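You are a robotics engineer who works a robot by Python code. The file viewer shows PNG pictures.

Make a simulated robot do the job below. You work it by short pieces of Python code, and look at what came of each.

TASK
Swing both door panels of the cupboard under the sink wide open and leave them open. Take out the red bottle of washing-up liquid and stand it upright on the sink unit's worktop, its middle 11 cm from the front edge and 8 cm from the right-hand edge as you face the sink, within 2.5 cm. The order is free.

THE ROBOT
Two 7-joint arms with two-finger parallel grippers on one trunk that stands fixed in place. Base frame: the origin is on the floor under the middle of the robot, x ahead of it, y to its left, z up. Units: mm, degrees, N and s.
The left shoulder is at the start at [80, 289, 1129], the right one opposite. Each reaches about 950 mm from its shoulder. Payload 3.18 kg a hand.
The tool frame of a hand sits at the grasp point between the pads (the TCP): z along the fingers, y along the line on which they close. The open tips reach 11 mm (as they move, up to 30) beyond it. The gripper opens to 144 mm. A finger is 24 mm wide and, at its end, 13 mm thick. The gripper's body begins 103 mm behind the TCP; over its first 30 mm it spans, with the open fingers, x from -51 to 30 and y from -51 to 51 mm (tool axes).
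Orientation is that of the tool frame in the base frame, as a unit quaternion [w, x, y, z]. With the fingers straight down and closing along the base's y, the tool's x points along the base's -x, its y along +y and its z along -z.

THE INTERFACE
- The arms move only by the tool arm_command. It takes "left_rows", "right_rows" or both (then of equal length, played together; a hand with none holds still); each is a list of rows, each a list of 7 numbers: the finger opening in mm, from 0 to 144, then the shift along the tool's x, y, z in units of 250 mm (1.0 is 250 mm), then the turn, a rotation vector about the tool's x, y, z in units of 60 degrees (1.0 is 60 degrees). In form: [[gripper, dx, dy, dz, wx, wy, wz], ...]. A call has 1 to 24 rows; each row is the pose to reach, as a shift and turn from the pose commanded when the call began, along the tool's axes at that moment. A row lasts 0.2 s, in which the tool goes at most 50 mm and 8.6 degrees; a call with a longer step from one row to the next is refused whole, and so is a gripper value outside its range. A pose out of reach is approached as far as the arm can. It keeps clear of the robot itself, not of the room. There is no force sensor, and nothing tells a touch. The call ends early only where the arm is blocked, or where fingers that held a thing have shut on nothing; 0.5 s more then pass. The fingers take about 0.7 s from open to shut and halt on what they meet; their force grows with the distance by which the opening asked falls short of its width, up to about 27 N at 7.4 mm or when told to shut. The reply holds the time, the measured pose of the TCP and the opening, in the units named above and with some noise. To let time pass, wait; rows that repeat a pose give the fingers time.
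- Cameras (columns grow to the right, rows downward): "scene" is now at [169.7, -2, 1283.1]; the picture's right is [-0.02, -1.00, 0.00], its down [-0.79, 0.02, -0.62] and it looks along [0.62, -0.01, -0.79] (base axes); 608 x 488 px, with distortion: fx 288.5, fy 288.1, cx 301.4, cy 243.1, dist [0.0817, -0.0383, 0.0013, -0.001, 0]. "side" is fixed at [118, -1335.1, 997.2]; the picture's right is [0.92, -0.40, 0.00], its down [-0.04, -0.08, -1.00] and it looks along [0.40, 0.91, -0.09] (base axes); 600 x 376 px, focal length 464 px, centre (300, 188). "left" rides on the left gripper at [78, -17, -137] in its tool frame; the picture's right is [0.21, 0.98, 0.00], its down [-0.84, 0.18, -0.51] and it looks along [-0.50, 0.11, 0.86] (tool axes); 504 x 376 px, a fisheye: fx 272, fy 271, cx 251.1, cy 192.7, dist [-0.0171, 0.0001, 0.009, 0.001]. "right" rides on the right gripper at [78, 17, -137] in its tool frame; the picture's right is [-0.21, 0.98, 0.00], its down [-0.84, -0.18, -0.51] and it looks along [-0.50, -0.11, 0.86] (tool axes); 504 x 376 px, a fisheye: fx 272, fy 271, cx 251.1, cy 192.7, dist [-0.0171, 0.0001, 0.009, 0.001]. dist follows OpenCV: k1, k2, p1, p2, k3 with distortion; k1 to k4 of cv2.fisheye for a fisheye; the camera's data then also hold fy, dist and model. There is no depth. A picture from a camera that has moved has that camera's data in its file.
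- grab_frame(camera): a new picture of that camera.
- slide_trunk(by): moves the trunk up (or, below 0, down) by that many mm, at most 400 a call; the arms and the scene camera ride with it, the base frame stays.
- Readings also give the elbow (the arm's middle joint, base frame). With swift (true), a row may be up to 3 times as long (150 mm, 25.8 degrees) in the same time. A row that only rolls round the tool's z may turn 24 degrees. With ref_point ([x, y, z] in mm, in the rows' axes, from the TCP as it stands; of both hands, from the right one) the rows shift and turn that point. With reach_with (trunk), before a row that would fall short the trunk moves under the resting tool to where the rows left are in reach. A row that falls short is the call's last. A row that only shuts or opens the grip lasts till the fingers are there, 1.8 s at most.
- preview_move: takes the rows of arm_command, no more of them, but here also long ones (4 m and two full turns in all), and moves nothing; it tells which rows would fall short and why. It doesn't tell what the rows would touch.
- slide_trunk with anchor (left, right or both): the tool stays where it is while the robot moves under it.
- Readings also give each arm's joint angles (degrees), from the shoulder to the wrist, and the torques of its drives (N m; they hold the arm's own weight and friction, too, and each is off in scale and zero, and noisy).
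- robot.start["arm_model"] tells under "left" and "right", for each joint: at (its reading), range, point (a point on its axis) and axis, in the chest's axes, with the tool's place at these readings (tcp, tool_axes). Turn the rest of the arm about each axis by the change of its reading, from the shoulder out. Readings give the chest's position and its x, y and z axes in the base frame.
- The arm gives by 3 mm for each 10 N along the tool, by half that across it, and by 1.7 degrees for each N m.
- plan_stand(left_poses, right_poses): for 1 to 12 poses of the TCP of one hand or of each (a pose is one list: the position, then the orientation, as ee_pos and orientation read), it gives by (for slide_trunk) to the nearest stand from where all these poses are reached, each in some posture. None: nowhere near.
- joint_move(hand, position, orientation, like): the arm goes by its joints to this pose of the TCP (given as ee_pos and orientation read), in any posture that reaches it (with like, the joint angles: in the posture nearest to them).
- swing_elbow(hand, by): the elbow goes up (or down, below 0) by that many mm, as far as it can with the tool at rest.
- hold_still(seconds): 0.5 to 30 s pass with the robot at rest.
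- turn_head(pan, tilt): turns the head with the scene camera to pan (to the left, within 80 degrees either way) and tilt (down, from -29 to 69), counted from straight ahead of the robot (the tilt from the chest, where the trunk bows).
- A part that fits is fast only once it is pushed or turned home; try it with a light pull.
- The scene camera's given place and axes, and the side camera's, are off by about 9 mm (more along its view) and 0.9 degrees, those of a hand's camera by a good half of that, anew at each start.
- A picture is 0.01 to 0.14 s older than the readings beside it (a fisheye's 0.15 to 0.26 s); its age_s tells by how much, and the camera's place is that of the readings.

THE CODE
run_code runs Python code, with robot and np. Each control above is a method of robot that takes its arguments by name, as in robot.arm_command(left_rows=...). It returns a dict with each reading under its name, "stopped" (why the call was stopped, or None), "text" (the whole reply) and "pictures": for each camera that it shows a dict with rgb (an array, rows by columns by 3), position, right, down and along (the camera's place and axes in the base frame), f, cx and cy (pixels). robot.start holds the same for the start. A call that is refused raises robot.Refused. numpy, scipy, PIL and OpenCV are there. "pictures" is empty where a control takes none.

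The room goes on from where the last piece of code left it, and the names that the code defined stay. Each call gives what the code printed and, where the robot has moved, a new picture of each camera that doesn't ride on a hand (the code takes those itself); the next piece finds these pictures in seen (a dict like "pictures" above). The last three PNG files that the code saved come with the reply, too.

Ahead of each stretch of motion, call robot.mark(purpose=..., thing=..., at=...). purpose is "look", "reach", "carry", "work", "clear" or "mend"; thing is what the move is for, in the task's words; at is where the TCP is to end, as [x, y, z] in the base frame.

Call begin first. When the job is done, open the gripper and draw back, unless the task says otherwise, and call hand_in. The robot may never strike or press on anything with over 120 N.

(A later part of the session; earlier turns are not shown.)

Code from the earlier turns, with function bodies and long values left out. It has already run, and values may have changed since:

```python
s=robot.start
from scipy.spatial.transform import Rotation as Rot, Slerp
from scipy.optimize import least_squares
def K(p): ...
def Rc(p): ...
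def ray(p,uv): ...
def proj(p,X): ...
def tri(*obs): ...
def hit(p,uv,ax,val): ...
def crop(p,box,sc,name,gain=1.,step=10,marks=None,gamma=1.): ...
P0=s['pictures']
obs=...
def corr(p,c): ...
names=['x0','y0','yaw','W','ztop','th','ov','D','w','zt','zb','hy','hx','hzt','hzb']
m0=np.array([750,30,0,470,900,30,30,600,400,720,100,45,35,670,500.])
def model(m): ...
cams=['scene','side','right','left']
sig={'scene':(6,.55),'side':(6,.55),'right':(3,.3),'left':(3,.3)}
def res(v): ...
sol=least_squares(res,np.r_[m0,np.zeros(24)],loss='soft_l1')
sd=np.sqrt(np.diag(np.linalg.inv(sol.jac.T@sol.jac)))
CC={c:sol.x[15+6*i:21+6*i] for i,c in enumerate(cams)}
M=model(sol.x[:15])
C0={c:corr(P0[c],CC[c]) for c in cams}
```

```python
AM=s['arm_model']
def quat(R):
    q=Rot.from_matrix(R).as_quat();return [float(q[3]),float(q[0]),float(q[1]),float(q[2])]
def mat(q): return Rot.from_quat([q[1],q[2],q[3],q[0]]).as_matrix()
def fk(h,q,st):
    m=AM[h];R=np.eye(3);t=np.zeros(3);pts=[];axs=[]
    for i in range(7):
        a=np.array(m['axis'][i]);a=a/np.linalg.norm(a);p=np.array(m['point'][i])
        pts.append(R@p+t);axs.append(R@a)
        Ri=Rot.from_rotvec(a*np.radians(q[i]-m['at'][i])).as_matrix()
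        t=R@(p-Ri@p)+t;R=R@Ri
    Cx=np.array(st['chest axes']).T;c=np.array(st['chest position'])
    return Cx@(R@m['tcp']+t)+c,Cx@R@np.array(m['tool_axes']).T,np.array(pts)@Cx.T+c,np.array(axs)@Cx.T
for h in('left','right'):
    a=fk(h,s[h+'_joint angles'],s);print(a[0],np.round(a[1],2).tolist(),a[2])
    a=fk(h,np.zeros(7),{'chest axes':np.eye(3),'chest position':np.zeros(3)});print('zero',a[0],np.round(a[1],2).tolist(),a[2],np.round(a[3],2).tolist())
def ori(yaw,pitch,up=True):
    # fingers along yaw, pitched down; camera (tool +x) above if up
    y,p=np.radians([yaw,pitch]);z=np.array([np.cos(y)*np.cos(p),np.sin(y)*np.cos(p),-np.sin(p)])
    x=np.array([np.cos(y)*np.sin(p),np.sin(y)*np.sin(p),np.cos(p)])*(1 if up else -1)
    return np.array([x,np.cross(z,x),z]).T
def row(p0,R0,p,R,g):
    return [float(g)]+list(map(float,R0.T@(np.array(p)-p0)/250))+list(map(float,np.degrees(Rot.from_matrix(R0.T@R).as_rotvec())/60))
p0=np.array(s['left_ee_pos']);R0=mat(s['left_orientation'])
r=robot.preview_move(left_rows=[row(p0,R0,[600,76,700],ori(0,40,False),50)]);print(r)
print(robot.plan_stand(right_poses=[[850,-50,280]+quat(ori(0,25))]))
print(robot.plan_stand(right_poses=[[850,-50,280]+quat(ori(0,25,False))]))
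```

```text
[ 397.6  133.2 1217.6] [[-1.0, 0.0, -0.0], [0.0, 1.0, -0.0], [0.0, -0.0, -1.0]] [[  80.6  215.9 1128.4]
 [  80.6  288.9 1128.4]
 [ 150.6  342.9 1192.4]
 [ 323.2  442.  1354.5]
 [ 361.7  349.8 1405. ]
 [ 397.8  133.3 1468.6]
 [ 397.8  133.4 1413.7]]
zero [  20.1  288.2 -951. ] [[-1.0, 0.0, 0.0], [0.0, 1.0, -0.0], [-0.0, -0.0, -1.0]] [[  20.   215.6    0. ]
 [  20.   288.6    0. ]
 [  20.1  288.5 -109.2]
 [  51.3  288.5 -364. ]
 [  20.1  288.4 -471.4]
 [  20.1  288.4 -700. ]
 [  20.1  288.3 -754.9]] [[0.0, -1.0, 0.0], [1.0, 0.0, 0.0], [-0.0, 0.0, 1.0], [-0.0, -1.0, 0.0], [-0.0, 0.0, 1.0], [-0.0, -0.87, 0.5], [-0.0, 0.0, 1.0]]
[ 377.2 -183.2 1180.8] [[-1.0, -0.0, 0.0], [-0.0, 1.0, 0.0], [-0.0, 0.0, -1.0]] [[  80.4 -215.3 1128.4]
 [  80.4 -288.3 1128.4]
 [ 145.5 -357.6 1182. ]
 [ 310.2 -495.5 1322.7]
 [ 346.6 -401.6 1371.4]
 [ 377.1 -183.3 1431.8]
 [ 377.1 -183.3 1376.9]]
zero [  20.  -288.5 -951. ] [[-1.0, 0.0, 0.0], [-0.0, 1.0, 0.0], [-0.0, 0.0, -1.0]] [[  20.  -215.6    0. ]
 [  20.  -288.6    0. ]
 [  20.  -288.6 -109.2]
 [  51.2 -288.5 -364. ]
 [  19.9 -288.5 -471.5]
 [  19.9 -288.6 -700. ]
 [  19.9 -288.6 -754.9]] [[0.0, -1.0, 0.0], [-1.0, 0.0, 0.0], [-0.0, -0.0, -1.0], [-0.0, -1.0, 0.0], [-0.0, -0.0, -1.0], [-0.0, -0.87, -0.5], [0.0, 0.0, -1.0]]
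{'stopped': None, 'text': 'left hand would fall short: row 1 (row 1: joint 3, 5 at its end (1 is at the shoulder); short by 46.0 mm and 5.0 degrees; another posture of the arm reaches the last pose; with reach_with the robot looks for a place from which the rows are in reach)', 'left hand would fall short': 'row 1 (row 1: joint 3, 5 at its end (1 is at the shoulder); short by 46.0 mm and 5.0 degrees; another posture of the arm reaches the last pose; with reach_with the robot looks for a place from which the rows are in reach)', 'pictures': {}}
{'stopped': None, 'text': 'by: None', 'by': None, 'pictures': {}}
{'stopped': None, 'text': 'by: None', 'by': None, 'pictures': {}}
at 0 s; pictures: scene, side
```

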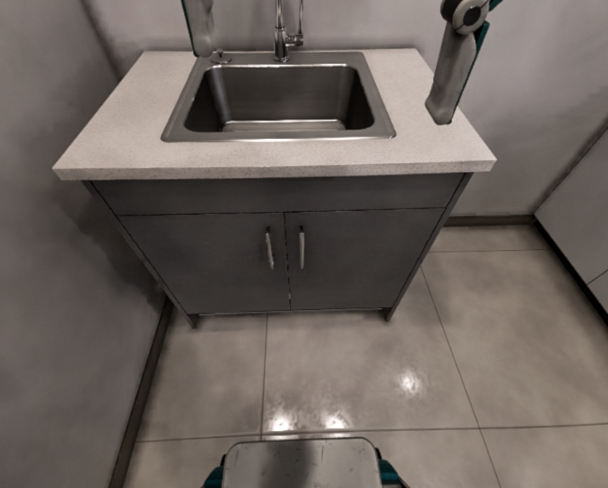

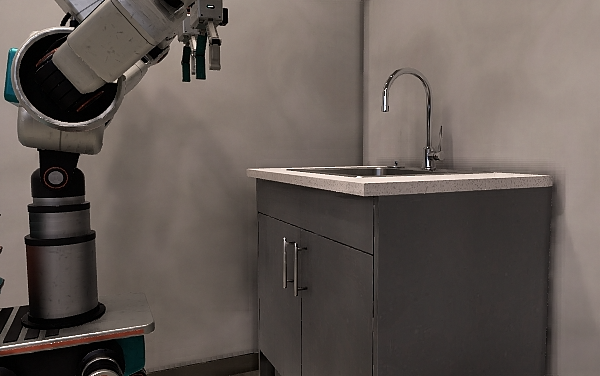

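```python
LIM=np.array(AM['left']['range'])
def perr(h,q,st,p,R):
    a=fk(h,q,st);return np.r_[p-a[0],Rot.from_matrix(R@a[1].T).as_rotvec()*300],a
def track(h,q,st,p,R,n=30):
    q=np.array(q,float)
    for _ in range(n):
        e,a=perr(h,q,st,p,R)
        if np.linalg.norm(e)<.05:break
        J=np.vstack([np.cross(a[3],a[0]-a[2]).T,a[3].T*300])
        dq=J.T@np.linalg.solve(J@J.T+25*np.eye(6),e);dq*=min(1,.2/np.abs(dq).max())
        q=np.clip(q+np.degrees(dq),LIM[:,0],LIM[:,1])
    return q,np.linalg.norm(perr(h,q,st,p,R)[0])
def ik(h,st,p,R,q0,q2):
    f=lambda q:np.r_[perr(h,q,st,np.array(p,float),R)[0],(q[1]-q2)*.5]
    r=least_squares(f,np.clip(q0,LIM[:,0]+1,LIM[:,1]-1),bounds=(LIM[:,0],LIM[:,1]));return r.x,np.linalg.norm(r.fun[:6])
HG={'left':np.array([717.,459.]),'right':np.array([718.,-401.])}
HB={'left':np.array([675.7,75.9]),'right':np.array([676.,-17.8])}
SG={'left':-1,'right':1}
def bar(h,ang,z,hg=None):
    hg=HG[h] if hg is None else hg
    a=np.radians(ang)*SG[h];c,s_=np.cos(a),np.sin(a);return np.r_[hg+np.array([[c,-s_],[s_,c]])@(HB[h]-hg),z]
for h,y0,y1,pit in [('left',-5,-5,45),('right',10,35,45)]:
  for w in ([-100,60,-100],[100,60,-100],[-100,-60,100],[100,-60,100],[-100,60,100],[100,-60,-100],[0,60,0],[0,-60,0]):
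    R=ori(y0,pit,False);p=bar(h,0,620)-R[:,2]*130
    q,e=ik(h,s,p,R,[20,15,-40,80]+w,12)
    if e>1: continue
    print(h,'pre',q,fk(h,q,s)[2][3])
    for d in np.linspace(130,15,6): q,e=track(h,q,s,bar(h,0,620)-R[:,2]*d,R)
    for a in range(0,91,3):
        R=ori(y0+(y1-y0)*a/90,pit,False);q,e=track(h,q,s,bar(h,a,620)-R[:,2]*15,R)
        if a%30==0:print('    ',a,q,round(e,1),fk(h,q,s)[2][3],fk(h,q,s)[2][5])
```

```text
left pre [  23.5   12.   -44.9  111.4  140.8   95.6 -166.3] [197.5 342.8 786.5]
     0 [  28.1    5.9  -41.2   86.1  149.3   72.4 -158.8] 0.0 [227.1 305.4 794.1] [488.3  92.3 808.1]
     30 [   3.1   22.9  -42.9  119.2  138.9   79.  -154.9] 0.0 [ 73.4 411.1 784.2] [302.3 164.3 808.1]
     60 [ -26.1   51.   -29.   133.3  140.2   58.6 -130.1] 0.0 [-32.  562.3 913.9] [177.2 319.6 808.1]
     90 [-66.   65.   13.  121.3 136.   22.9 -88.5] 2.3 [ -52.6  621.8 1058.8] [147.7 516.8 808.3]
left pre [ 23.5  12.  -44.9 111.4  18.5 -95.5  71.4] [197.5 342.8 786.5]
     0 [ 32.6  10.3 -49.1  86.1  13.2 -73.7  69.4] 0.0 [249.4 330.6 807.1] [488.4  92.4 808.2]
     30 [  8.   27.2 -49.1 119.2   5.5 -81.6  77.6] 0.0 [100.4 434.3 793.8] [302.4 164.4 808.2]
     60 [-16.3  58.9 -42.1 133.3 -10.3 -64.1  94.6] 0.0 [ 16.6 589.7 931.2] [177.3 319.7 808.2]
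     90 [-39.8  93.9 -32.7 121.3 -44.1 -50.9 149.9] 0.0 [ 104.1  653.2 1113.9] [146.6 516.7 808.2]
left pre [ 23.5  12.  -44.9 111.4  18.5 -95.5  71.4] [197.5 342.8 786.5]
     0 [ 32.6  10.3 -49.1  86.1  13.2 -73.7  69.4] 0.0 [249.4 330.6 807.1] [488.4  92.4 808.2]
     30 [  8.   27.2 -49.1 119.2   5.5 -81.6  77.6] 0.0 [100.4 434.3 793.8] [302.4 164.4 808.2]
     60 [-16.3  58.9 -42.1 133.3 -10.3 -64.1  94.6] 0.0 [ 16.6 589.7 931.2] [177.3 319.7 808.2]
     90 [-39.8  93.9 -32.7 121.3 -44.1 -50.9 149.9] 0.0 [ 104.1  653.2 1113.9] [146.6 516.7 808.2]
left pre [ 23.5  12.  -44.9 111.4  18.5 -95.5  71.4] [197.5 342.8 786.5]
     0 [ 32.6  10.3 -49.1  86.1  13.2 -73.7  69.4] 0.0 [249.4 330.6 807.1] [488.4  92.4 808.2]
     30 [  8.   27.2 -49.1 119.2   5.5 -81.6  77.6] 0.0 [100.4 434.3 793.8] [302.4 164.4 808.2]
     60 [-16.3  58.9 -42.1 133.3 -10.3 -64.1  94.6] 0.0 [ 16.6 589.7 931.2] [177.3 319.7 808.2]
     90 [-39.8  93.9 -32.7 121.3 -44.1 -50.9 149.9] 0.0 [ 104.1  653.2 1113.9] [146.6 516.7 808.2]
left pre [ 23.5  12.  -44.9 111.4  18.5 -95.5  71.4] [197.5 342.8 786.5]
     0 [ 32.6  10.3 -49.1  86.1  13.2 -73.7  69.4] 0.0 [249.4 330.6 807.1] [488.4  92.4 808.2]
     30 [  8.   27.2 -49.1 119.2   5.5 -81.6  77.6] 0.0 [100.4 434.3 793.8] [302.4 164.4 808.2]
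     60 [-16.3  58.9 -42.1 133.3 -10.3 -64.1  94.6] 0.0 [ 16.6 589.7 931.2] [177.3 319.7 808.2]
     90 [-39.8  93.9 -32.7 121.3 -44.1 -50.9 149.9] 0.0 [ 104.1  653.2 1113.9] [146.6 516.7 808.2]
left pre [ 23.5  12.  -44.9 111.4  18.5 -95.5  71.4] [197.5 342.8 786.5]
     0 [ 32.6  10.3 -49.1  86.1  13.2 -73.7  69.4] 0.0 [249.4 330.6 807.1] [488.4  92.4 808.2]
     30 [  8.   27.2 -49.1 119.2   5.5 -81.6  77.6] 0.0 [100.4 434.3 793.8] [302.4 164.4 808.2]
     60 [-16.3  58.9 -42.1 133.3 -10.3 -64.1  94.6] 0.0 [ 16.6 589.7 931.2] [177.3 319.7 808.2]
     90 [-39.8  93.9 -32.7 121.3 -44.1 -50.9 149.9] 0.0 [ 104.1  653.2 1113.9] [146.6 516.7 808.2]
right pre [  30.7   12.   -53.7  107.5  144.7   94.8 -161.4] [ 235.6 -339.4  801.6]
     0 [  33.8    4.5  -49.8   81.3  152.5   71.  -154.8] 0.0 [ 256.2 -293.   808.1] [490.8 -50.5 808.1]
     30 [  12.9   27.   -53.8  117.2  148.1   74.8 -155.1] 0.0 [ 126.7 -431.4  795.4] [ 311.5 -149.3  808.1]
     60 [ -11.    61.4  -44.5  131.9  151.2   46.1 -133.9] 0.0 [  37.7 -597.5  938.5] [ 197.1 -330.2  808.1]
     90 [-57.9  60.1  16.4 115.7 107.8 -16.6 -61.6] 0.0 [ -66.7 -608.  1030.4] [ 180.7 -550.9  808.1]
right pre [ 30.6  12.  -53.7 107.5  21.7 -94.8  75.7] [ 235.5 -339.4  801.6]
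     0 [ 39.    8.3 -58.3  81.3  15.7 -71.9  72.7] 0.0 [ 280.9 -314.3  824.1] [490.8 -50.5 808.1]
     30 [ 19.6  30.7 -61.8 117.2  11.  -76.5  75.4] 0.0 [ 159.6 -450.7  810.8] [ 311.5 -149.4  808.1]
     60 [  3.6  66.3 -62.  131.9 -10.  -49.6  83.5] 0.0 [  81.1 -610.5  956.1] [ 197.1 -330.2  808.1]
     90 [-10.9  93.3 -55.  115.7 -88.8 -25.7 157.8] 0.0 [  95.7 -653.2 1118.2] [ 180.7 -550.9  808.1]
right pre [ 30.6  12.  -53.7 107.5  21.7 -94.8  75.7] [ 235.5 -339.4  801.6]
     0 [ 39.    8.3 -58.3  81.3  15.7 -71.9  72.7] 0.0 [ 280.9 -314.3  824.1] [490.8 -50.5 808.1]
     30 [ 19.6  30.7 -61.8 117.2  11.  -76.5  75.4] 0.0 [ 159.6 -450.7  810.8] [ 311.5 -149.4  808.1]
     60 [  3.6  66.3 -62.  131.9 -10.  -49.6  83.5] 0.0 [  81.1 -610.5  956.1] [ 197.1 -330.2  808.1]
     90 [-10.9  93.3 -55.  115.7 -88.8 -25.7 157.8] 0.0 [  95.7 -653.2 1118.2] [ 180.7 -550.9  808.1]
right pre [ 30.6  12.  -53.7 107.5  21.7 -94.8  75.7] [ 235.5 -339.4  801.6]
     0 [ 39.    8.3 -58.3  81.3  15.7 -71.9  72.7] 0.0 [ 280.9 -314.3  824.1] [490.8 -50.5 808.1]
     30 [ 19.6  30.7 -61.8 117.2  11.  -76.5  75.4] 0.0 [ 159.6 -450.7  810.8] [ 311.5 -149.4  808.1]
     60 [  3.6  66.3 -62.  131.9 -10.  -49.6  83.5] 0.0 [  81.1 -610.5  956.1] [ 197.1 -330.2  808.1]
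     90 [-10.9  93.3 -55.  115.7 -88.8 -25.7 157.8] 0.0 [  95.7 -653.2 1118.2] [ 180.7 -550.9  808.1]
right pre [ 30.6  12.  -53.7 107.5  21.7 -94.8  75.7] [ 235.5 -339.4  801.6]
     0 [ 39.    8.3 -58.3  81.3  15.7 -71.9  72.7] 0.0 [ 280.9 -314.3  824.1] [490.8 -50.5 808.1]
     30 [ 19.6  30.7 -61.8 117.2  11.  -76.5  75.4] 0.0 [ 159.6 -450.7  810.8] [ 311.5 -149.4  808.1]
     60 [  3.6  66.3 -62.  131.9 -10.  -49.6  83.5] 0.0 [  81.1 -610.5  956.1] [ 197.1 -330.2  808.1]
     90 [-10.9  93.3 -55.  115.7 -88.8 -25.7 157.8] 0.0 [  95.7 -653.2 1118.2] [ 180.7 -550.9  808.1]
right pre [ 30.6  12.  -53.7 107.5  21.7 -94.8  75.7] [ 235.5 -339.4  801.6]
     0 [ 39.    8.3 -58.3  81.3  15.7 -71.9  72.7] 0.0 [ 280.9 -314.3  824.1] [490.8 -50.5 808.1]
     30 [ 19.6  30.7 -61.8 117.2  11.  -76.5  75.4] 0.0 [ 159.6 -450.7  810.8] [ 311.5 -149.4  808.1]
     60 [  3.6  66.3 -62.  131.9 -10.  -49.6  83.5] 0.0 [  81.1 -610.5  956.1] [ 197.1 -330.2  808.1]
     90 [-10.9  93.3 -55.  115.7 -88.8 -25.7 157.8] 0.0 [  95.7 -653.2 1118.2] [ 180.7 -550.9  808.1]
at 0 s; pictures: none, as the robot has not moved
```

```python
def simline(h,q,st,p1,R1,n=40):
    a=fk(h,q,st);p0,R0=a[0],a[1];rv=Rot.from_matrix(R0.T@R1).as_rotvec();out=[]
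    for t in np.linspace(0,1,n+1)[1:]:
        q,e=track(h,q,st,p0+(np.array(p1)-p0)*t,R0@Rot.from_rotvec(rv*t).as_matrix());out.append((q,e))
    return out
for tgt,Rt in [([600,76,700],ori(0,40,False)),([500,200,700],ori(0,80,False)),([500,200,750],ori(170,80,False))]:
    rr=np.array(row(p0,R0,tgt,Rt,50));rows=[[50]+list(rr[1:]*(i+1)/20) for i in range(20)]
    print(robot.preview_move(left_rows=rows)['text'][:500])
    for i,(q,e) in enumerate(simline('left',s['left_joint angles'],s,tgt,Rt,20)):
        if i%2: print('   ',i+1,q,round(e,1),fk('left',q,s)[2][3])
```

```text
left hand would fall short: row 19, 20 (row 19: joint 3, 5 at its end (1 is at the shoulder); short by 19.0 mm and 2.0 degrees; another posture of the arm reaches the last pose; with reach_with the robot looks for a place from which the rows are in reach)
    2 [ 134.9   30.9  -83.3  109.4 -100.8  126.6 -141.2] 0.0 [ 341.8  448.7 1327.6]
    4 [ 129.6   31.4  -84.3  115.9 -106.5  119.4 -133.7] 0.0 [ 357.8  452.  1301.7]
    6 [ 124.7   31.4  -86.9  121.3 -113.9  113.1 -126.7] 0.0 [ 372.3  451.7 1276.2]
    8 [ 120.1   30.7  -91.2  125.2 -123.2  107.8 -120. ] 0.0 [ 386.   447.8 1250.6]
    10 [ 115.5   29.3  -96.8  127.4 -134.1  103.5 -113.5] 0.0 [ 399.1  440.  1224.1]
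    12 [ 110.9   27.3 -103.3  127.6 -146.1  100.2 -107.2] 0.0 [ 411.5  428.4 1195.6]
    14 [ 105.9   24.6 -109.8  125.6 -158.5   97.8 -101.4] 0.0 [ 422.2  413.4 1164.1]
    16 [ 108.5   17.2 -124.   121.2 -164.    88.2  -85.6] 1.9 [ 433.4  371.5 1174.7]
    18 [ 115.3   -1.  -144.6  114.7 -164.    74.1  -56.3] 6.5 [ 435.5  264.1 1211.3]
    20 [ 108.9   -9.  -147.   106.1 -164.    74.8  -47.3] 51.4 [ 436.   215.  1169.3]
every row is in reach
    2 [ 134.6   32.5  -83.6  109.   -98.7  128.7 -143.5] 0.0 [ 339.   457.8 1323.7]
    4 [ 129.    34.9  -84.4  115.  -101.4  123.  -138.7] 0.0 [ 350.7  471.2 1293.5]
    6 [ 123.7   36.9  -86.2  119.9 -105.2  117.8 -134.8] 0.0 [ 359.3  482.4 1263.8]
    8 [ 118.5   38.7  -89.   123.4 -110.   112.7 -131.7] 0.0 [ 365.2  491.7 1234.7]
    10 [ 113.5   40.1  -92.4  125.7 -115.6  107.8 -129.1] 0.0 [ 369.1  499.1 1205.9]
    12 [ 108.4   41.1  -96.2  126.5 -121.6  103.  -126.9] 0.0 [ 371.4  504.5 1177.4]
    14 [ 103.3   41.7  -99.9  125.9 -127.8   98.2 -125.1] 0.0 [ 372.3  507.9 1149. ]
    16 [  98.    41.9 -103.3  123.8 -133.6   93.3 -123.6] 0.0 [ 372.   509.1 1120.5]
    18 [  92.7   41.6 -106.   120.4 -138.9   88.2 -122.3] 0.0 [ 370.7  508.  1092.1]
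    20 [  87.3   40.9 -107.9  115.6 -143.4   82.9 -121.1] 0.0 [ 368.4  504.3 1063.5]
every row is in reach
    2 [ 135.3   31.2  -84.3  107.1  -99.4  131.4 -128.9] 0.0 [ 339.9  450.6 1328.5]
    4 [ 129.9   32.3  -85.1  111.2 -102.4  128.6 -109.2] 0.0 [ 355.1  456.9 1301.3]
    6 [ 124.3   33.2  -86.3  114.  -106.1  126.4  -90.4] 0.0 [ 368.5  461.9 1272.1]
    8 [ 118.5   34.   -87.7  115.5 -110.2  124.5  -72.6] 0.0 [ 379.6  466.2 1240.7]
    10 [ 112.5   34.7  -89.   115.8 -114.5  122.7  -55.8] 0.0 [ 387.7  470.3 1207.4]
    12 [ 106.2   35.4  -89.9  114.9 -118.9  121.   -39.7] 0.0 [ 392.3  474.3 1172.6]
    14 [  99.7   36.1  -90.2  113.  -123.2  119.1  -24.4] 0.0 [ 393.   478.1 1136.9]
    16 [  93.1   36.7  -89.7  110.1 -127.2  117.    -9.7] 0.0 [ 390.   481.2 1101.1]
    18 [  86.3   37.   -88.4  106.4 -130.9  114.5    4.6] 0.0 [ 383.7  483.  1065.7]
    20 [  79.5   37.   -86.3  101.9 -134.3  111.5   18.5] 0.0 [ 374.6  482.8 1031.3]
at 0 s; pictures: scene, side
```

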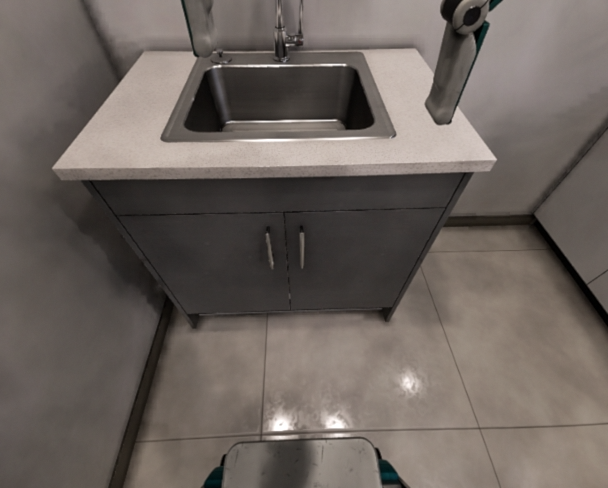

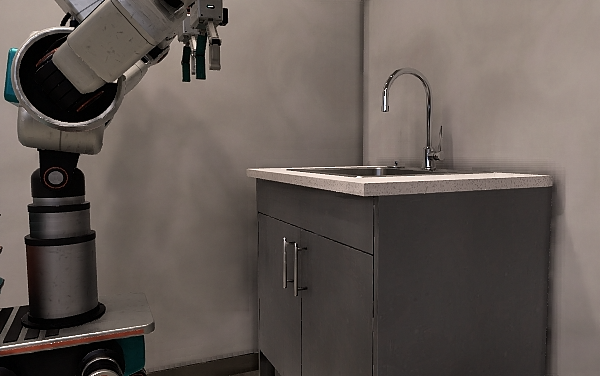

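```python
import itertools,time
def stz(st,dz):
    return {'chest axes':st['chest axes'],'chest position':np.array(st['chest position'])+[0,0,dz]}
def simdoor(h,st,z,pit,y0,y1,q2,up,w,verbose=False,amax=90):
    R=ori(y0,pit,up);q,e=ik(h,st,bar(h,0,z)-R[:,2]*100,R,[20,15,-40,80]+w,q2)
    if e>1:return None
    Q=[q];E=[0]
    for d in np.linspace(100,15,4)[1:]: q,e=track(h,q,st,bar(h,0,z)-R[:,2]*d,R);Q.append(q);E.append(e)
    for a in np.linspace(0,amax,19)[1:]:
        R=ori(y0+(y1-y0)*a/amax,pit,up);q,e=track(h,q,st,bar(h,a,z)-R[:,2]*15,R);Q.append(q);E.append(e)
    Q=np.array(Q);F=[fk(h,q,st)[2] for q in Q]
    if verbose:
        for q,f in list(zip(Q,F))[::3]:print('    ',q,f[3],f[5])
    return max(abs(f[3][1]) for f in F),max(E),np.minimum(Q-LIM[:,0],LIM[:,1]-Q).min(),np.abs(Q[:,5]).min(),Q[0],Q[-1]
t=time.time()
for dz,z,pit in itertools.product([0,80,150],[585],[10,20,30,45]):
    for up,w in [(False,[10,-60,70]),(False,[140,60,-150]),(True,[10,-60,-100]),(True,[140,60,20]),(True,[-100,-40,-40]),(True,[60,40,120])]:
        r=simdoor('left',stz(s,dz),z,pit,-10,-3,3,up,w)
        if r and r[1]<2:print(dz,z,pit,up,np.array(r[:4]),r[4],r[5])
print(time.time()-t)
```

```text
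0 585 10 False [575.4   0.   24.   22.9] [  0.7   3.  -29.2  82.9  70.5  22.9 -78.8] [-33.   54.2 -28.8  88.4  46.4  66.3 -34.6]
0 585 10 True [558.2   0.   23.5  22.9] [  0.7   3.  -29.2  82.9 -97.9 -22.9 -67.3] [ -36.6   49.4  -20.1   88.4 -106.8  -60.3    3. ]
0 585 10 True [575.3   0.   24.   22.9] [  0.7   3.  -29.2  82.8  70.5  22.9 101.2] [-33.   54.2 -28.8  88.4  46.4  66.3 145.3]
0 585 10 True [558.2   0.   23.5  22.9] [  0.7   3.  -29.2  82.9 -97.9 -22.9 -67.3] [ -36.6   49.4  -20.1   88.4 -106.8  -60.3    3. ]
0 585 10 True [575.3   0.   24.   22.9] [  0.7   3.  -29.2  82.8  70.5  22.9 101.2] [-33.   54.2 -28.8  88.4  46.4  66.3 145.3]
0 585 20 False [348.7   0.   13.5   1.9] [  0.5   3.  -28.4  93.5 -42.2 -27.5  59.2] [-36.2   7.   30.   98.4 -66.8  38.   61.3]
0 585 20 False [363.5   0.   16.8   0.7] [   0.5    3.   -28.4   93.5  123.8   27.5 -134.7] [ -37.7    9.6   27.4   98.4  137.5  -35.  -103.5]
0 585 20 True [348.6   0.   13.5   1.9] [   0.5    3.   -28.4   93.5  -42.3  -27.5 -120.7] [ -36.2    7.    30.    98.4  -66.7   38.  -118.7]
0 585 20 True [363.1   0.   16.6   0.7] [  0.5   3.  -28.4  93.4 123.7  27.5  45.4] [-37.6   9.5  27.5  98.4 137.4 -35.   76.6]
0 585 20 True [348.6   0.   13.5   1.9] [   0.5    3.   -28.4   93.5  -42.3  -27.5 -120.7] [ -36.2    7.    30.    98.4  -66.7   38.  -118.7]
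0 585 20 True [363.1   0.   16.6   0.7] [  0.5   3.  -28.4  93.4 123.7  27.5  45.4] [-37.6   9.5  27.5  98.4 137.4 -35.   76.6]
0 585 30 False [471.5   0.   18.7   1.7] [  4.    3.  -28.9 100.  -14.  -45.8  42.9] [-47.   28.8  14.8 106.9 -34.7   8.7  60.7]
0 585 30 False [474.9   0.    8.7   1.6] [   4.     3.   -28.9  100.   142.1   45.8 -161. ] [ -47.2   29.5   14.3  106.9  155.3   -8.3 -120.3]
0 585 30 True [471.3   0.   18.7   1.7] [   4.     3.   -28.9  100.   -14.   -45.8 -137.1] [ -47.    28.8   14.8  106.9  -34.8    8.7 -119.2]
0 585 30 True [474.7   0.    8.8   1.6] [  4.    3.  -29.  100.  142.1  45.8  19.1] [-47.2  29.5  14.3 106.9 155.2  -8.3  59.8]
0 585 30 True [471.3   0.   18.7   1.7] [   4.     3.   -28.9  100.   -14.   -45.8 -137.1] [ -47.    28.8   14.8  106.9  -34.8    8.7 -119.2]
0 585 30 True [474.7   0.    8.8   1.6] [  4.    3.  -29.  100.  142.1  45.8  19.1] [-47.2  29.5  14.3 106.9 155.2  -8.3  59.8]
0 585 45 False [575.4   0.   12.9  17.1] [ 14.6   3.  -30.6 102.2  10.4 -75.9  44.8] [-53.1  51.2   8.4 116.2  -7.7 -17.1  65.2]
0 585 45 False [575.   0.   0.  17.] [  17.5    7.4  -35.6  102.2  148.7   77.2 -172. ] [ -53.1   51.1    8.4  116.2  164.    17.  -123.7]
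0 585 45 True [575.4   0.   12.9  17.1] [  14.6    3.   -30.7  102.2   10.3  -75.9 -135.1] [ -53.1   51.2    8.3  116.2   -7.8  -17.1 -114.7]
0 585 45 True [574.9   0.    0.   17.1] [ 14.7   3.  -30.7 102.2 147.7  75.9   2.2] [-53.1  51.1   8.4 116.2 164.   17.1  56.3]
0 585 45 True [575.4   0.   12.9  17.1] [  14.6    3.   -30.7  102.2   10.3  -75.9 -135.1] [ -53.1   51.2    8.3  116.2   -7.8  -17.1 -114.7]
0 585 45 True [574.9   0.    0.   17.1] [ 14.7   3.  -30.7 102.2 147.7  75.9   2.2] [-53.1  51.1   8.4 116.2 164.   17.1  56.3]
80 585 10 False [528.5   0.   19.6  35.7] [  8.7   3.  -36.1  60.6  47.1  35.7 -53.4] [-19.7  44.1 -36.7  66.6  35.6  70.4 -26.1]
80 585 10 True [516.1   0.   19.2  35.7] [   8.7    3.   -36.2   60.6 -114.5  -35.7  -35.2] [ -22.4   41.   -29.    66.6 -113.9  -66.7   14.4]
80 585 10 True [528.5   0.   18.1  35.7] [  8.7   3.  -36.2  60.6  47.1  35.7 126.6] [-19.7  44.1 -36.7  66.6  35.6  70.5 153.9]
80 585 10 True [516.1   0.   19.2  35.7] [   8.7    3.   -36.2   60.6 -114.5  -35.7  -35.2] [ -22.4   41.   -29.    66.6 -113.9  -66.7   14.4]
80 585 10 True [528.5   0.   18.1  35.7] [  8.7   3.  -36.2  60.6  47.1  35.7 126.6] [-19.7  44.1 -36.7  66.6  35.6  70.5 153.9]
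80 585 20 False [565.3   0.   22.9  22.8] [  4.9   3.  -31.2  75.5  92.   23.  -95.6] [-23.   52.4 -38.6  79.7  53.2  57.8 -31.8]
80 585 20 True [552.2   0.   22.3  22.7] [  4.9   3.  -31.2  75.5 -76.4 -23.  -84. ] [ -26.9   48.8  -30.    79.7 -104.6  -52.6    0.2]
80 585 20 True [565.2   0.   22.9  22.9] [  4.9   3.  -31.3  75.5  91.9  23.   84.5] [-23.   52.4 -38.6  79.7  53.2  57.8 148.2]
80 585 20 True [552.2   0.   22.3  22.7] [  4.9   3.  -31.2  75.5 -76.4 -23.  -84. ] [ -26.9   48.8  -30.    79.7 -104.6  -52.6    0.2]
80 585 20 True [565.2   0.   22.9  22.9] [  4.9   3.  -31.3  75.5  91.9  23.   84.5] [-23.   52.4 -38.6  79.7  53.2  57.8 148.2]
80 585 30 False [400.    0.   18.6   2.2] [  5.8   3.  -30.2  84.6 -29.1 -32.8  54.1] [-34.3  16.2  18.8  90.1 -60.4  25.1  64.2]
80 585 30 False [412.5   0.   17.5   1.7] [   5.8    3.   -30.2   84.6  134.1   32.8 -142.6] [ -35.    18.5   16.4   90.1  138.5  -22.8 -108.4]
80 585 30 True [399.5   0.   18.6   2.2] [   5.8    3.   -30.2   84.6  -29.1  -32.8 -125.8] [ -34.2   16.1   18.9   90.1  -60.6   25.2 -115.8]
80 585 30 True [412.1   0.   17.5   1.7] [  5.8   3.  -30.2  84.6 134.1  32.8  37.5] [-35.   18.4  16.5  90.1 138.4 -22.8  71.7]
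80 585 30 True [399.5   0.   18.6   2.2] [   5.8    3.   -30.2   84.6  -29.1  -32.8 -125.8] [ -34.2   16.1   18.9   90.1  -60.6   25.2 -115.8]
80 585 30 True [412.1   0.   17.5   1.7] [  5.8   3.  -30.2  84.6 134.1  32.8  37.5] [-35.   18.4  16.5  90.1 138.4 -22.8  71.7]
80 585 45 False [543.4   0.   22.4   9.5] [ 13.6   3.  -31.3  89.7   2.3 -60.1  43.8] [-39.7  44.5  -2.  101.3 -15.3  -9.5  62.1]
80 585 45 False [540.7   0.    0.    9.3] [  13.6    3.   -31.3   89.7  150.1   60.1 -168.5] [ -39.8   43.9   -1.4  101.3  164.     9.3 -127.1]
80 585 45 True [543.3   0.   22.4   9.5] [  13.6    3.   -31.3   89.7    2.3  -60.1 -136.2] [ -39.7   44.5   -2.   101.3  -15.4   -9.5 -117.8]
80 585 45 True [540.6   0.    0.    9.3] [ 13.6   3.  -31.3  89.7 150.   60.1  11.6] [-39.8  43.9  -1.4 101.3 164.    9.3  52.8]
80 585 45 True [543.3   0.   22.4   9.5] [  13.6    3.   -31.3   89.7    2.3  -60.1 -136.2] [ -39.7   44.5   -2.   101.3  -15.4   -9.5 -117.8]
80 585 45 True [540.6   0.    0.    9.3] [ 13.6   3.  -31.3  89.7 150.   60.1  11.6] [-39.8  43.9  -1.4 101.3 164.    9.3  52.8]
150 585 30 False [547.    0.   17.8  19. ] [  10.9    3.   -34.7   67.3  113.7   25.6 -112.1] [-16.9  48.3 -40.8  71.9  56.7  44.8 -26.7]
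150 585 30 True [538.9   0.   17.7  19.8] [ 10.9   3.  -34.7  67.3 -53.3 -25.6 -99.1] [ -19.3   46.2  -35.1   71.9 -106.2  -41.7   -2.4]
150 585 30 True [547.    0.   17.8  19.1] [ 10.9   3.  -34.8  67.3 113.6  25.6  68. ] [-16.8  48.3 -40.9  71.9  56.7  44.8 153.3]
150 585 30 True [538.9   0.   17.7  19.8] [ 10.9   3.  -34.7  67.3 -53.3 -25.6 -99.1] [ -19.3   46.2  -35.1   71.9 -106.2  -41.7   -2.4]
150 585 30 True [547.    0.   17.8  19.1] [ 10.9   3.  -34.8  67.3 113.6  25.6  68. ] [-16.8  48.3 -40.9  71.9  56.7  44.8 153.3]
150 585 45 False [505.4   0.   18.5   0.4] [ 15.7   3.  -33.9  75.6  -5.6 -46.8  47.7] [-29.8  37.   -6.1  85.9 -30.1  -0.4  65.6]
150 585 45 False [505.1   0.    6.4   0.3] [  15.7    3.   -33.9   75.6  149.9   46.8 -156.7] [ -29.8   37.    -6.1   85.9  157.6    0.3 -122.5]
150 585 45 True [505.3   0.   18.5   0.4] [  15.7    3.   -33.9   75.6   -5.7  -46.8 -132.3] [ -29.8   37.    -6.1   85.9  -30.2   -0.4 -114.3]
150 585 45 True [505.    0.    6.5   0.3] [ 15.7   3.  -34.   75.6 149.9  46.8  23.4] [-29.8  36.9  -6.1  85.9 157.5   0.3  57.6]
150 585 45 True [505.3   0.   18.5   0.4] [  15.7    3.   -33.9   75.6   -5.7  -46.8 -132.3] [ -29.8   37.    -6.1   85.9  -30.2   -0.4 -114.3]
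150 585 45 True [505.    0.    6.5   0.3] [ 15.7   3.  -34.   75.6 149.9  46.8  23.4] [-29.8  36.9  -6.1  85.9 157.5   0.3  57.6]
3.7624588012695312
at 0 s; pictures: none, as the robot has not moved
```

```python
for h,y0 in(('right',12),('left',-10)):
    R=ori(y0,28,False);p=bar(h,0,605)-R[:,2]*120
    for w in([-14,-45,43],[140,45,-160]):
        q,e=ik(h,s,p,R,[4,3,-29,100]+w,5);print(h,q,e,p)
        qs=np.array(s[h+'_joint angles']);ps=np.array(s[h+'_ee_pos'])
        for t in np.linspace(0,1,11):
            a=fk(h,qs+(q-qs)*t,s);u=(p-ps)/np.linalg.norm(p-ps);dv=a[0]-ps
            print('   ',round(t,1),a[0],'wr',a[2][5],'el',a[2][3],round(np.linalg.norm(dv-u*(dv@u))))
for yaw,pit,up in [(30,60,False),(35,50,False),(40,30,False),(40,10,False),(30,60,True),(35,45,True),(40,25,True)]:
    h='right';R=ori(yaw,pit,up);p=bar(h,0,610)-R[:,2]*100
    o=simline(h,s[h+'_joint angles'],s,p,R);q=o[-1][0]
    print(yaw,pit,up,q,round(max(e for _,e in o),1),fk(h,q,s)[2][3])
    q=simline(h,q,s,bar(h,0,610)-R[:,2]*15,R,5)[-1][0]
    for a in range(0,91,3):
        R=ori(yaw+(60-yaw)*a/90,pit,up);q,e=track(h,q,s,bar(h,a,610)-R[:,2]*15,R)
        if a%30==0:print('    ',a,q,round(e,1),fk(h,q,s)[2][3],fk(h,q,s)[2][5])
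```

```text
right [  6.7   5.  -39.2 102.3 -18.9 -52.3  54.7] 1.0695828118196152e-11 [572.4 -39.8 661.3]
    0.0 [ 377.2 -183.2 1180.8] wr [ 377.1 -183.3 1431.8] el [ 310.2 -495.5 1322.7] 1
    0.1 [ 396.2 -108.6 1135.8] wr [ 423.2 -163.9 1379.1] el [ 357.6 -477.4 1272.8] 60
    0.2 [ 395.9  -28.5 1107.3] wr [ 459.7 -146.4 1319.5] el [ 392.8 -458.8 1210.9] 131
    0.3 [ 391.3   45.5 1103.3] wr [ 486.  -130.9 1254.8] el [ 412.6 -439.8 1140.3] 202
    0.4 [ 401.3  102.3 1119. ] wr [ 501.7 -117.7 1186.5] el [ 415.1 -420.4 1065. ] 260
    0.5 [ 439.1  134.2 1136.2] wr [ 506.5 -106.7 1116. ] el [ 399.2 -400.7  989.7] 294
    0.6 [ 504.2  138.  1129.6] wr [ 500.3  -98.1 1044.6] el [ 365.2 -380.8  919.1] 305
    0.7 [ 579.   115.4 1077.1] wr [482.5 -91.9 973.6] el [ 314.8 -360.7  857.6] 291
    0.8 [634.2  72.4 970.8] wr [452.8 -87.9 904.4] el [ 250.4 -340.6  809.3] 242
    0.9 [638.6  17.7 822.4] wr [410.6 -86.  838.8] el [ 175.9 -320.4  777.2] 148
    1.0 [572.4 -39.8 661.3] wr [355.6 -86.  779.1] el [  95.4 -300.3  763.5] 0
right [   6.7    5.   -39.2  102.3  133.5   52.3 -153. ] 3.8711293638279714e-13 [572.4 -39.8 661.3]
    0.0 [ 377.2 -183.2 1180.8] wr [ 377.1 -183.3 1431.8] el [ 310.2 -495.5 1322.7] 1
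    0.1 [ 306.4 -135.2 1158.8] wr [ 423.1 -163.9 1379.1] el [ 357.6 -477.4 1272.8] 87
    0.2 [ 249.1 -105.3 1189.1] wr [ 459.7 -146.4 1319.5] el [ 392.8 -458.8 1210.9] 146
    0.3 [ 237.5  -95.4 1254.4] wr [ 486.  -130.9 1254.8] el [ 412.6 -439.8 1140.3] 154
    0.4 [ 288.8 -102.8 1318.7] wr [ 501.7 -117.7 1186.5] el [ 415.1 -420.4 1065.1] 122
    0.5 [ 395.8 -119.8 1340.9] wr [ 506.5 -106.7 1116. ] el [ 399.2 -400.7  989.8] 123
    0.6 [ 526.3 -135.7 1291.5] wr [ 500.3  -98.1 1044.7] el [ 365.2 -380.8  919.1] 189
    0.7 [ 635.6 -139.6 1166.8] wr [482.6 -91.9 973.6] el [ 314.8 -360.7  857.6] 238
    0.8 [ 685.3 -124.4  991.9] wr [452.8 -87.9 904.4] el [ 250.5 -340.6  809.3] 223
    0.9 [659.9 -89.  809.7] wr [410.6 -85.9 838.8] el [ 175.9 -320.4  777.2] 136
    1.0 [572.4 -39.8 661.3] wr [355.6 -85.9 779.2] el [  95.5 -300.3  763.5] 0
left [  1.2   5.  -30.2 106.5 -15.1 -47.9  44.7] 6.162498955001753e-13 [571.4  94.3 661.3]
    0.0 [ 397.6  133.2 1217.6] wr [ 397.8  133.3 1468.6] el [ 323.2  442.  1354.5] 2
    0.1 [ 411.7   62.  1163.5] wr [ 443.6  117.  1406.4] el [ 374.5  427.9 1294.9] 68
    0.2 [ 404.3  -13.2 1130.3] wr [ 478.   104.4 1339.5] el [ 410.5  413.9 1223.3] 142
    0.3 [ 393.2  -79.9 1126.4] wr [ 501.5   95.5 1269.7] el [ 428.3  399.9 1143.8] 210
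    0.4 [ 400.1 -126.8 1145.3] wr [ 514.5   90.3 1198.1] el [ 426.4  385.9 1061.3] 256
    0.5 [ 439.4 -146.3 1165.6] wr [ 517.1   89.  1125.4] el [404.2 372.1 980.6] 276
    0.6 [ 509.  -136.  1158.7] wr [ 509.2   91.3 1052.2] el [362.8 358.4 907. ] 278
    0.7 [ 588.5  -98.9 1101.3] wr [489.9  97.1 979.3] el [304.2 344.8 844.9] 266
    0.8 [645.  -41.9 986.5] wr [458.1 106.2 907.9] el [231.8 331.3 798.5] 229
    0.9 [645.9  25.6 829. ] wr [412.8 118.2 840.3] el [149.9 318.  770.8] 144
    1.0 [571.4  94.3 661.3] wr [353.1 132.9 779.3] el [ 63.2 304.8 763.8] 0
left [   1.2    5.   -30.3  106.5  139.9   47.9 -160.3] 7.98591452779757e-13 [571.4  94.3 661.3]
    0.0 [ 397.6  133.2 1217.6] wr [ 397.8  133.3 1468.6] el [ 323.2  442.  1354.5] 2
    0.1 [ 323.4   85.8 1188.2] wr [ 443.6  117.  1406.4] el [ 374.5  427.9 1294.9] 91
    0.2 [ 263.    62.2 1217.1] wr [ 478.   104.4 1339.5] el [ 410.5  413.9 1223.3] 147
    0.3 [ 252.8   64.  1283. ] wr [ 501.5   95.4 1269.7] el [ 428.3  399.9 1143.8] 140
    0.4 [ 310.6   86.4 1344.5] wr [ 514.5   90.3 1198.1] el [ 426.4  385.9 1061.3] 72
    0.5 [ 424.4  118.9 1356.7] wr [ 517.1   89.  1125.4] el [404.2 372.1 980.6] 73
    0.6 [ 556.1  148.1 1292.1] wr [ 509.2   91.3 1052.2] el [362.8 358.4 907. ] 176
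    0.7 [ 658.1  162.3 1153.7] wr [489.9  97.  979.2] el [304.2 344.8 844.9] 234
    0.8 [695.3 155.2 973.7] wr [458.1 106.1 907.9] el [231.9 331.3 798.5] 217
    0.9 [659.9 129.1 797.5] wr [412.8 118.1 840.2] el [149.9 318.  770.9] 128
    1.0 [571.4  94.3 661.3] wr [353.1 132.8 779.2] el [ 63.2 304.8 763.8] 0
30 60 False [  82.1   23.1 -103.    93.5 -149.6   61.9 -139.6] 0.0 [ 411.5 -403.5 1025.4]
     0 [  74.9   14.6 -102.5   74.2 -146.5   52.1 -143.8] 0.0 [ 408.3 -351.   980.1] [560.8 -84.3 840.4]
     30 [  78.4   33.9 -118.2  113.8 -164.    57.  -124.6] 44.5 [ 373.9 -468.9 1007. ] [ 387.5 -175.1  841.6]
     60 [  20.9   68.6  -65.   129.7 -164.    48.5 -172. ] 7.7 [ 128.2 -616.9  976.1] [ 279.7 -347.6  840.4]
     90 [ 103.5   93.5 -147.   112.8  -78.6   22.5 -172. ] 423.6 [  77.4 -652.7 1101.8] [ 282.9 -562.   850. ]
35 50 False [  76.6   29.9 -102.7   99.4 -163.7   52.  -132.7] 0.0 [ 385.3 -443.7 1000.4]
     0 [  71.4   19.7 -102.3   79.1 -159.4   41.5 -134.6] 0.0 [ 392.6 -382.2  963.5] [ 535.9 -115.9  813.8]
     30 [  46.9   43.3  -85.3  115.5 -164.    55.  -149.3] 95.3 [ 261.2 -515.4  906.5] [ 364.  -205.8  820.1]
     60 [   5.6   70.   -53.1  126.2 -162.7   29.5 -172. ] 0.0 [  92.3 -621.8  979.7] [ 259.1 -379.9  813.8]
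     90 [  69.3   91.  -122.5  105.3 -164.   -23.3 -120.1] 137.3 [  89.9 -652.7 1103.9] [ 249.9 -599.1  811.6]
40 30 False [  26.6   29.6  -50.1   98.6 -164.    33.6 -172. ] 103.0 [ 203.  -447.2  823.1]
     0 [  35.2   19.5  -56.    78.4 -164.    24.6 -172. ] 6.8 [ 256.  -385.3  823.1] [ 499.5 -165.9  743. ]
     30 [  10.7   39.1  -49.4  108.4 -164.    23.  -172. ] 39.2 [ 113.8 -499.3  832. ] [ 332.  -257.6  743.4]
     60 [  -7.5   67.5  -45.6  113.6 -157.8   -8.8 -166.1] 0.0 [  58.  -615.9  968.3] [ 227.6 -430.5  743. ]
     90 [  -7.1   81.8  -50.    89.5 -156.6  -52.4 -139.8] 0.0 [  79.7 -645.2 1050.1] [ 219.6 -642.5  743. ]
40 10 False [  99.8  -23.  -147.   108.6 -164.   100.3   -7.4] 450.5 [ 409.5 -130.6 1111.5]
     0 [  95.3  -23.  -147.    92.5 -164.    84.9  -10.7] 440.2 [ 407.1 -130.6 1085.5] [336.2  44.8 806.1]
     30 [  91.8  -23.  -147.   118.3 -164.   121.   -10.4] 503.5 [ 403.9 -130.6 1065.7] [188.9 -26.  827.6]
     60 [  76.   -23.  -147.   131.5 -164.   142.7   -3.1] 604.8 [ 374.6 -130.6  980. ] [ 64.8 -71.7 859.7]
     90 [  64.   -23.  -147.   141.2 -164.   149.3   17.8] 748.7 [ 337.4 -130.6  922.2] [   0.9 -107.1  912.3]
30 60 True [  63.1   23.2  -77.5   93.5 -163.2   77.7   19.2] 0.0 [ 367.7 -403.9  934.6]
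     0 [  59.    14.5  -76.6   74.2 -161.2   65.6   16. ] 0.0 [ 363.9 -350.2  906.5] [560.8 -84.3 840.4]
     30 [  77.1   34.5 -116.6  113.8 -164.    57.6   53.6] 44.0 [ 369.9 -471.6 1001.7] [ 387.5 -175.   841.6]
     60 [  19.1   68.3  -62.9  129.7 -164.    49.     6.5] 4.3 [ 124.6 -616.2  973.4] [ 279.7 -347.6  840.4]
     90 [ 20.3  91.9 -69.5 113.4 -75.5  17.8 -72.5] 0.0 [  94.5 -653.1 1113.6] [ 268.3 -558.2  840.4]
35 45 True [  63.    33.   -89.   101.5 -164.    53.5   40.3] 55.2 [ 344.  -460.5  943.1]
     0 [  62.6   22.   -91.9   80.6 -164.    41.3   42.6] 28.9 [ 364.  -395.7  924.6] [ 521.7 -125.4  798.6]
     30 [  17.3   36.7  -51.5  114.8 -164.    54.1    2.1] 76.0 [ 148.2 -486.   828.7] [ 353.  -219.1  802.4]
     60 [ -21.2   55.7  -19.7  123.9 -139.2   33.   -31. ] 0.0 [   1.  -582.8  927.3] [ 248.5 -393.3  798.1]
     90 [ -46.6   70.6    7.8  102.9  -59.2   38.9 -112.6] 0.0 [   2.7 -633.  1035.7] [ 240.8 -605.9  798.1]
40 25 True [  21.1   27.5  -45.2   96.1 -164.    24.6    0.7] 0.0 [ 176.5 -436.5  808.6]
     0 [  30.9   17.6  -50.7   76.4 -158.9   17.1   -0.5] 0.0 [ 235.6 -375.   809.2] [ 491.3 -172.7  722.5]
     30 [   7.5   37.8  -46.8  105.5 -162.2   13.8    0.6] 0.0 [  98.2 -493.2  826.4] [ 324.6 -265.5  722.5]
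     60 [  -6.5   66.4  -48.1  109.6 -151.9  -18.3   11.8] 0.0 [  58.1 -612.6  961.6] [ 221.2 -439.1  722.5]
     90 [  -4.1   78.8  -53.2   84.4 -152.8  -60.7   41. ] 0.0 [  78.2 -640.4 1031.1] [ 214.2 -651.7  722.5]
at 0 s; pictures: none, as the robot has not moved
```

```python
def fkv(h,Q,st):
    m=AM[h];n=len(Q);R=np.tile(np.eye(3),(n,1,1));t=np.zeros((n,3));pts=[];axs=[]
    for i in range(7):
        a=np.array(m['axis'][i]);a=a/np.linalg.norm(a);p=np.array(m['point'][i])
        pts.append(R@p+t);axs.append(R@a)
        th=np.radians(Q[:,i]-m['at'][i]);Kx=np.array([[0,-a[2],a[1]],[a[2],0,-a[0]],[-a[1],a[0],0]])
        Ri=np.eye(3)+np.sin(th)[:,None,None]*Kx+(1-np.cos(th))[:,None,None]*(Kx@Kx)
        t=np.einsum('nij,nj->ni',R,p-Ri@p)+t;R=R@Ri
    Cx=np.array(st['chest axes']).T;c=np.array(st['chest position'])
    return (R@np.array(m['tcp'])+t)@Cx.T+c,Cx@R@np.array(m['tool_axes']).T,np.stack(pts,1)@Cx.T+c,np.stack(axs,1)@Cx.T
def nullv(P,pts,axs):
    J=np.concatenate([np.cross(axs,P[:,None]-pts),axs*300],2).transpose(0,2,1)
    n=np.stack([(-1)**i*np.linalg.det(np.delete(J/300,i,2)) for i in range(7)],1)
    mn=np.linalg.norm(n,axis=1);return n/mn[:,None],mn
def optpath(h,st,qs,qg,p,R,N=16,wl=.04):
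    ps=fk(h,qs,st)[0];T=np.linspace(0,1,N+1)
    def f(v):
        Q=np.vstack([qs,v.reshape(N,7)]);P,Rs,pts,axs=fkv(h,Q,st);d=np.diff(Q,axis=0)
        Pm,_,pm,am=fkv(h,(Q[1:]+Q[:-1])/2,st);nv,mn=nullv(Pm,pm,am)
        w=np.degrees(Rot.from_matrix(Rs[1:]@Rs[:-1].transpose(0,2,1)).as_rotvec())
        return np.r_[.3*d.ravel(),1.*np.diff(d,axis=0).ravel(),4*(d*nv).sum(1),wl*(P-(ps+T[:,None]*(p-ps))).ravel(),.5*w.ravel(),
            3*(P[-1]-p),10*np.degrees(Rot.from_matrix(Rs[-1]@R.T).as_rotvec()),(Q[-1]-qg)*[0,2,0,0,.3,.3,0]]
    r=least_squares(f,(qs+T[1:,None]*(qg-qs)).ravel(),max_nfev=60)
    return np.vstack([qs,r.x.reshape(N,7)]),r.cost
PATH={}
for h,y0 in(('right',12),('left',-10)):
  for up in (False,True):
    R=ori(y0,25,up);p=bar(h,0,610)-R[:,2]*120
    qg,e=ik(h,s,p,R,[4,3,-29,100,-14,-45,43-180*up],6)
    Q,c=optpath(h,s,np.array(s[h+'_joint angles']),qg,p,R);PATH[h,up]=Q
    P,Rs,pts,_=fkv(h,Q,s);print(h,up,qg,c,'rot',np.degrees(Rot.from_matrix(Rs[1:]@Rs[:-1].transpose(0,2,1)).magnitude()).sum())
    for i in range(0,17,2):print('   ',Q[i],P[i],pts[i,5],pts[i,3])
```

```text
right False [  5.9   6.  -40.1 101.4 -25.1 -48.4  58.7] 1158.3440402025815 rot 317.11997745116145
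    [ 137.6   39.4  -82.5  113.4  -96.9  133.3 -147.2] [ 377.2 -183.2 1180.8] [ 377.1 -183.3 1431.8] [ 310.2 -495.5 1322.7]
    [ 119.    42.3  -79.2  112.9  -92.2  120.2 -110.1] [ 406.4 -158.5 1101.2] [ 456.2 -208.3 1342.2] [ 349.3 -510.5 1237. ]
    [101.7  46.1 -75.8 112.6 -86.2 103.2 -74.9] [ 426.3 -128.9 1030.5] [ 504.4 -241.  1241.1] [ 353.6 -529.6 1152.8]
    [ 85.   50.  -72.8 112.5 -79.2  81.9 -42.4] [449.6 -97.9 969. ] [ 521.8 -274.  1132.6] [ 332.4 -548.1 1078.8]
    [ 68.4  52.3 -70.3 112.  -71.   56.8 -13.3] [481.2 -70.8 911.6] [ 510.6 -295.3 1020. ] [ 299.1 -558.2 1015.4]
    [ 52.   50.8 -68.  110.6 -60.1  29.2  11.1] [519.  -52.  853.1] [ 474.7 -292.3  910.5] [ 263.6 -551.9  954.1]
    [ 35.5  43.1 -63.1 107.9 -45.7   1.3  29.3] [556.  -40.7 790. ] [ 423.4 -251.7  819.6] [ 223.6 -516.5  881.7]
    [ 19.3  27.3 -52.8 104.5 -33.  -24.3  43.5] [580.1 -34.3 727. ] [ 375.2 -172.8  769.7] [ 163.2 -433.2  803.4]
    [  5.5   5.5 -39.4 101.5 -25.1 -47.8  57.4] [569.6 -40.5 660.7] [347.1 -88.2 766.7] [  87.2 -303.4  763.4]
right True [   5.9    6.   -40.1  101.4  -25.1  -48.4 -121.3] 505.24804136917237 rot 189.90998276196578
    [ 137.6   39.4  -82.5  113.4  -96.9  133.3 -147.2] [ 377.2 -183.2 1180.8] [ 377.1 -183.3 1431.8] [ 310.2 -495.5 1322.7]
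    [ 117.5   47.8  -76.9  113.2  -88.8  114.8 -139.3] [ 417.5 -168.9 1112.6] [ 459.1 -251.3 1346. ] [ 329.7 -537.8 1223.5]
    [  98.3   54.7  -73.1  113.1  -78.8   94.  -134.2] [ 445.4 -150.2 1045. ] [ 506.6 -306.7 1231.5] [ 315.  -568.2 1137.8]
    [  79.3   58.9  -70.5  112.7  -66.9   71.7 -132.2] [ 469.2 -129.1  979.2] [ 517.1 -341.9 1103.4] [ 285.4 -584.8 1069.1]
    [  60.4   59.   -67.5  111.8  -53.9   48.7 -132.5] [ 494.2 -107.3  911.9] [ 494.8 -349.2  978.8] [ 255.5 -585.3 1007.7]
    [  41.9   53.4  -62.2  110.3  -42.3   25.7 -132.6] [521.1 -82.8 840.6] [ 451.4 -321.8  872.8] [ 225.4 -563.9  937.4]
    [  25.5   41.6  -54.9  107.9  -35.1    2.1 -129.9] [547.8 -58.2 770.8] [ 401.3 -260.5  796. ] [ 183.7 -510.9  857.7]
    [  13.8   25.3  -48.   104.8  -30.5  -23.  -124.6] [569.6 -43.8 710.5] [ 361.8 -175.8  759.6] [ 134.6 -423.   793.1]
    [   6.5    6.6  -40.9  101.4  -25.1  -49.  -120.1] [569.6 -40.4 660.7] [347.  -87.8 766.5] [  93.1 -310.   763.9]
left False [  0.2   6.  -31.  105.6 -21.3 -43.3  48.5] 1165.0110614706912 rot 316.9425186506279
    [ 140.6   29.7  -84.2  101.8  -97.   134.8 -149.7] [ 397.6  133.2 1217.6] [ 397.8  133.3 1468.6] [ 323.2  442.  1354.5]
    [ 120.9   34.3  -78.8  103.9  -92.7  121.7 -112.2] [ 429.5  116.7 1131.1] [ 478.4  169.6 1371.6] [ 371.7  468.5 1256.7]
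    [102.   40.1 -73.4 106.  -86.4 104.7 -77.4] [ 448.3   97.3 1056. ] [ 527.1  216.6 1262.3] [ 377.2  500.2 1157.3]
    [ 83.4  46.  -68.5 107.9 -78.6  83.5 -46.3] [469.4  78.6 991.6] [ 542.8  264.7 1143.2] [ 348.3  530.5 1069.7]
    [ 64.8  50.1 -64.5 109.1 -68.9  58.4 -19.4] [498.7  65.2 930.9] [ 525.3  298.2 1020.6] [301.4 549.7 999.2]
    [ 46.5  49.7 -60.6 109.1 -56.5  31.    2.7] [533.3  60.2 868.2] [480.3 302.5 906.6] [251.6 548.8 936.9]
    [ 28.8  42.4 -54.3 108.2 -41.6   4.   19.5] [566.1  62.7 801.2] [422.2 267.6 818.3] [198.7 515.7 867.4]
    [ 12.8  26.9 -43.6 106.7 -29.1 -20.5  33.5] [585.3  72.7 734.2] [372.7 200.6 772.8] [130.4 434.2 796.9]
    [ -0.    5.6 -30.5 105.6 -21.  -42.8  47.5] [568.6  94.8 660.7] [344.6 134.8 766.8] [ 55.4 308.7 764.4]
left True [   0.2    6.   -31.   105.6  -21.3  -43.3 -131.5] 539.6408804992741 rot 195.76766892885283
    [ 140.6   29.7  -84.2  101.8  -97.   134.8 -149.7] [ 397.6  133.2 1217.6] [ 397.8  133.3 1468.6] [ 323.2  442.  1354.5]
    [ 119.4   40.3  -76.6  104.1  -88.6  117.2 -142.2] [ 439.4  134.2 1145.2] [ 486.   220.1 1376.4] [ 355.1  501.  1242.8]
    [  98.6   49.3  -70.8  106.4  -78.    97.2 -137.7] [ 465.3  129.6 1072.1] [ 534.4  291.9 1250.7] [ 340.6  545.2 1140.5]
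    [  77.8   55.4  -66.5  107.9  -65.3   75.5 -137.1] [ 485.   121.4 1001. ] [ 540.5  340.2 1110.9] [ 300.8  572.2 1059.9]
    [  57.2   57.2  -62.1  108.6  -51.2   53.2 -139. ] [505.8 111.1 929.5] [509.9 357.4 978. ] [256.7 579.8 994.8]
    [  37.3   52.8  -55.6  108.4  -38.4   30.9 -141. ] [529.3  97.6 854.8] [457.9 337.9 868.6] [213.3 563.  926.6]
    [  19.9   41.4  -47.   107.6  -30.1    7.9 -139.8] [553.3  84.3 781.4] [401.6 284.  792.9] [160.2 512.5 850.7]
    [   7.8   25.1  -39.   106.5  -25.9  -17.1 -135.2] [572.7  83.4 716.5] [359.6 209.1 759.4] [102.7 425.6 790.3]
    [   0.7    6.8  -31.8  105.6  -21.7  -43.8 -129.9] [568.6  94.7 660.7] [344.4 134.3 766.5] [ 59.7 315.4 764.6]
at 0 s; pictures: none, as the robot has not moved
```

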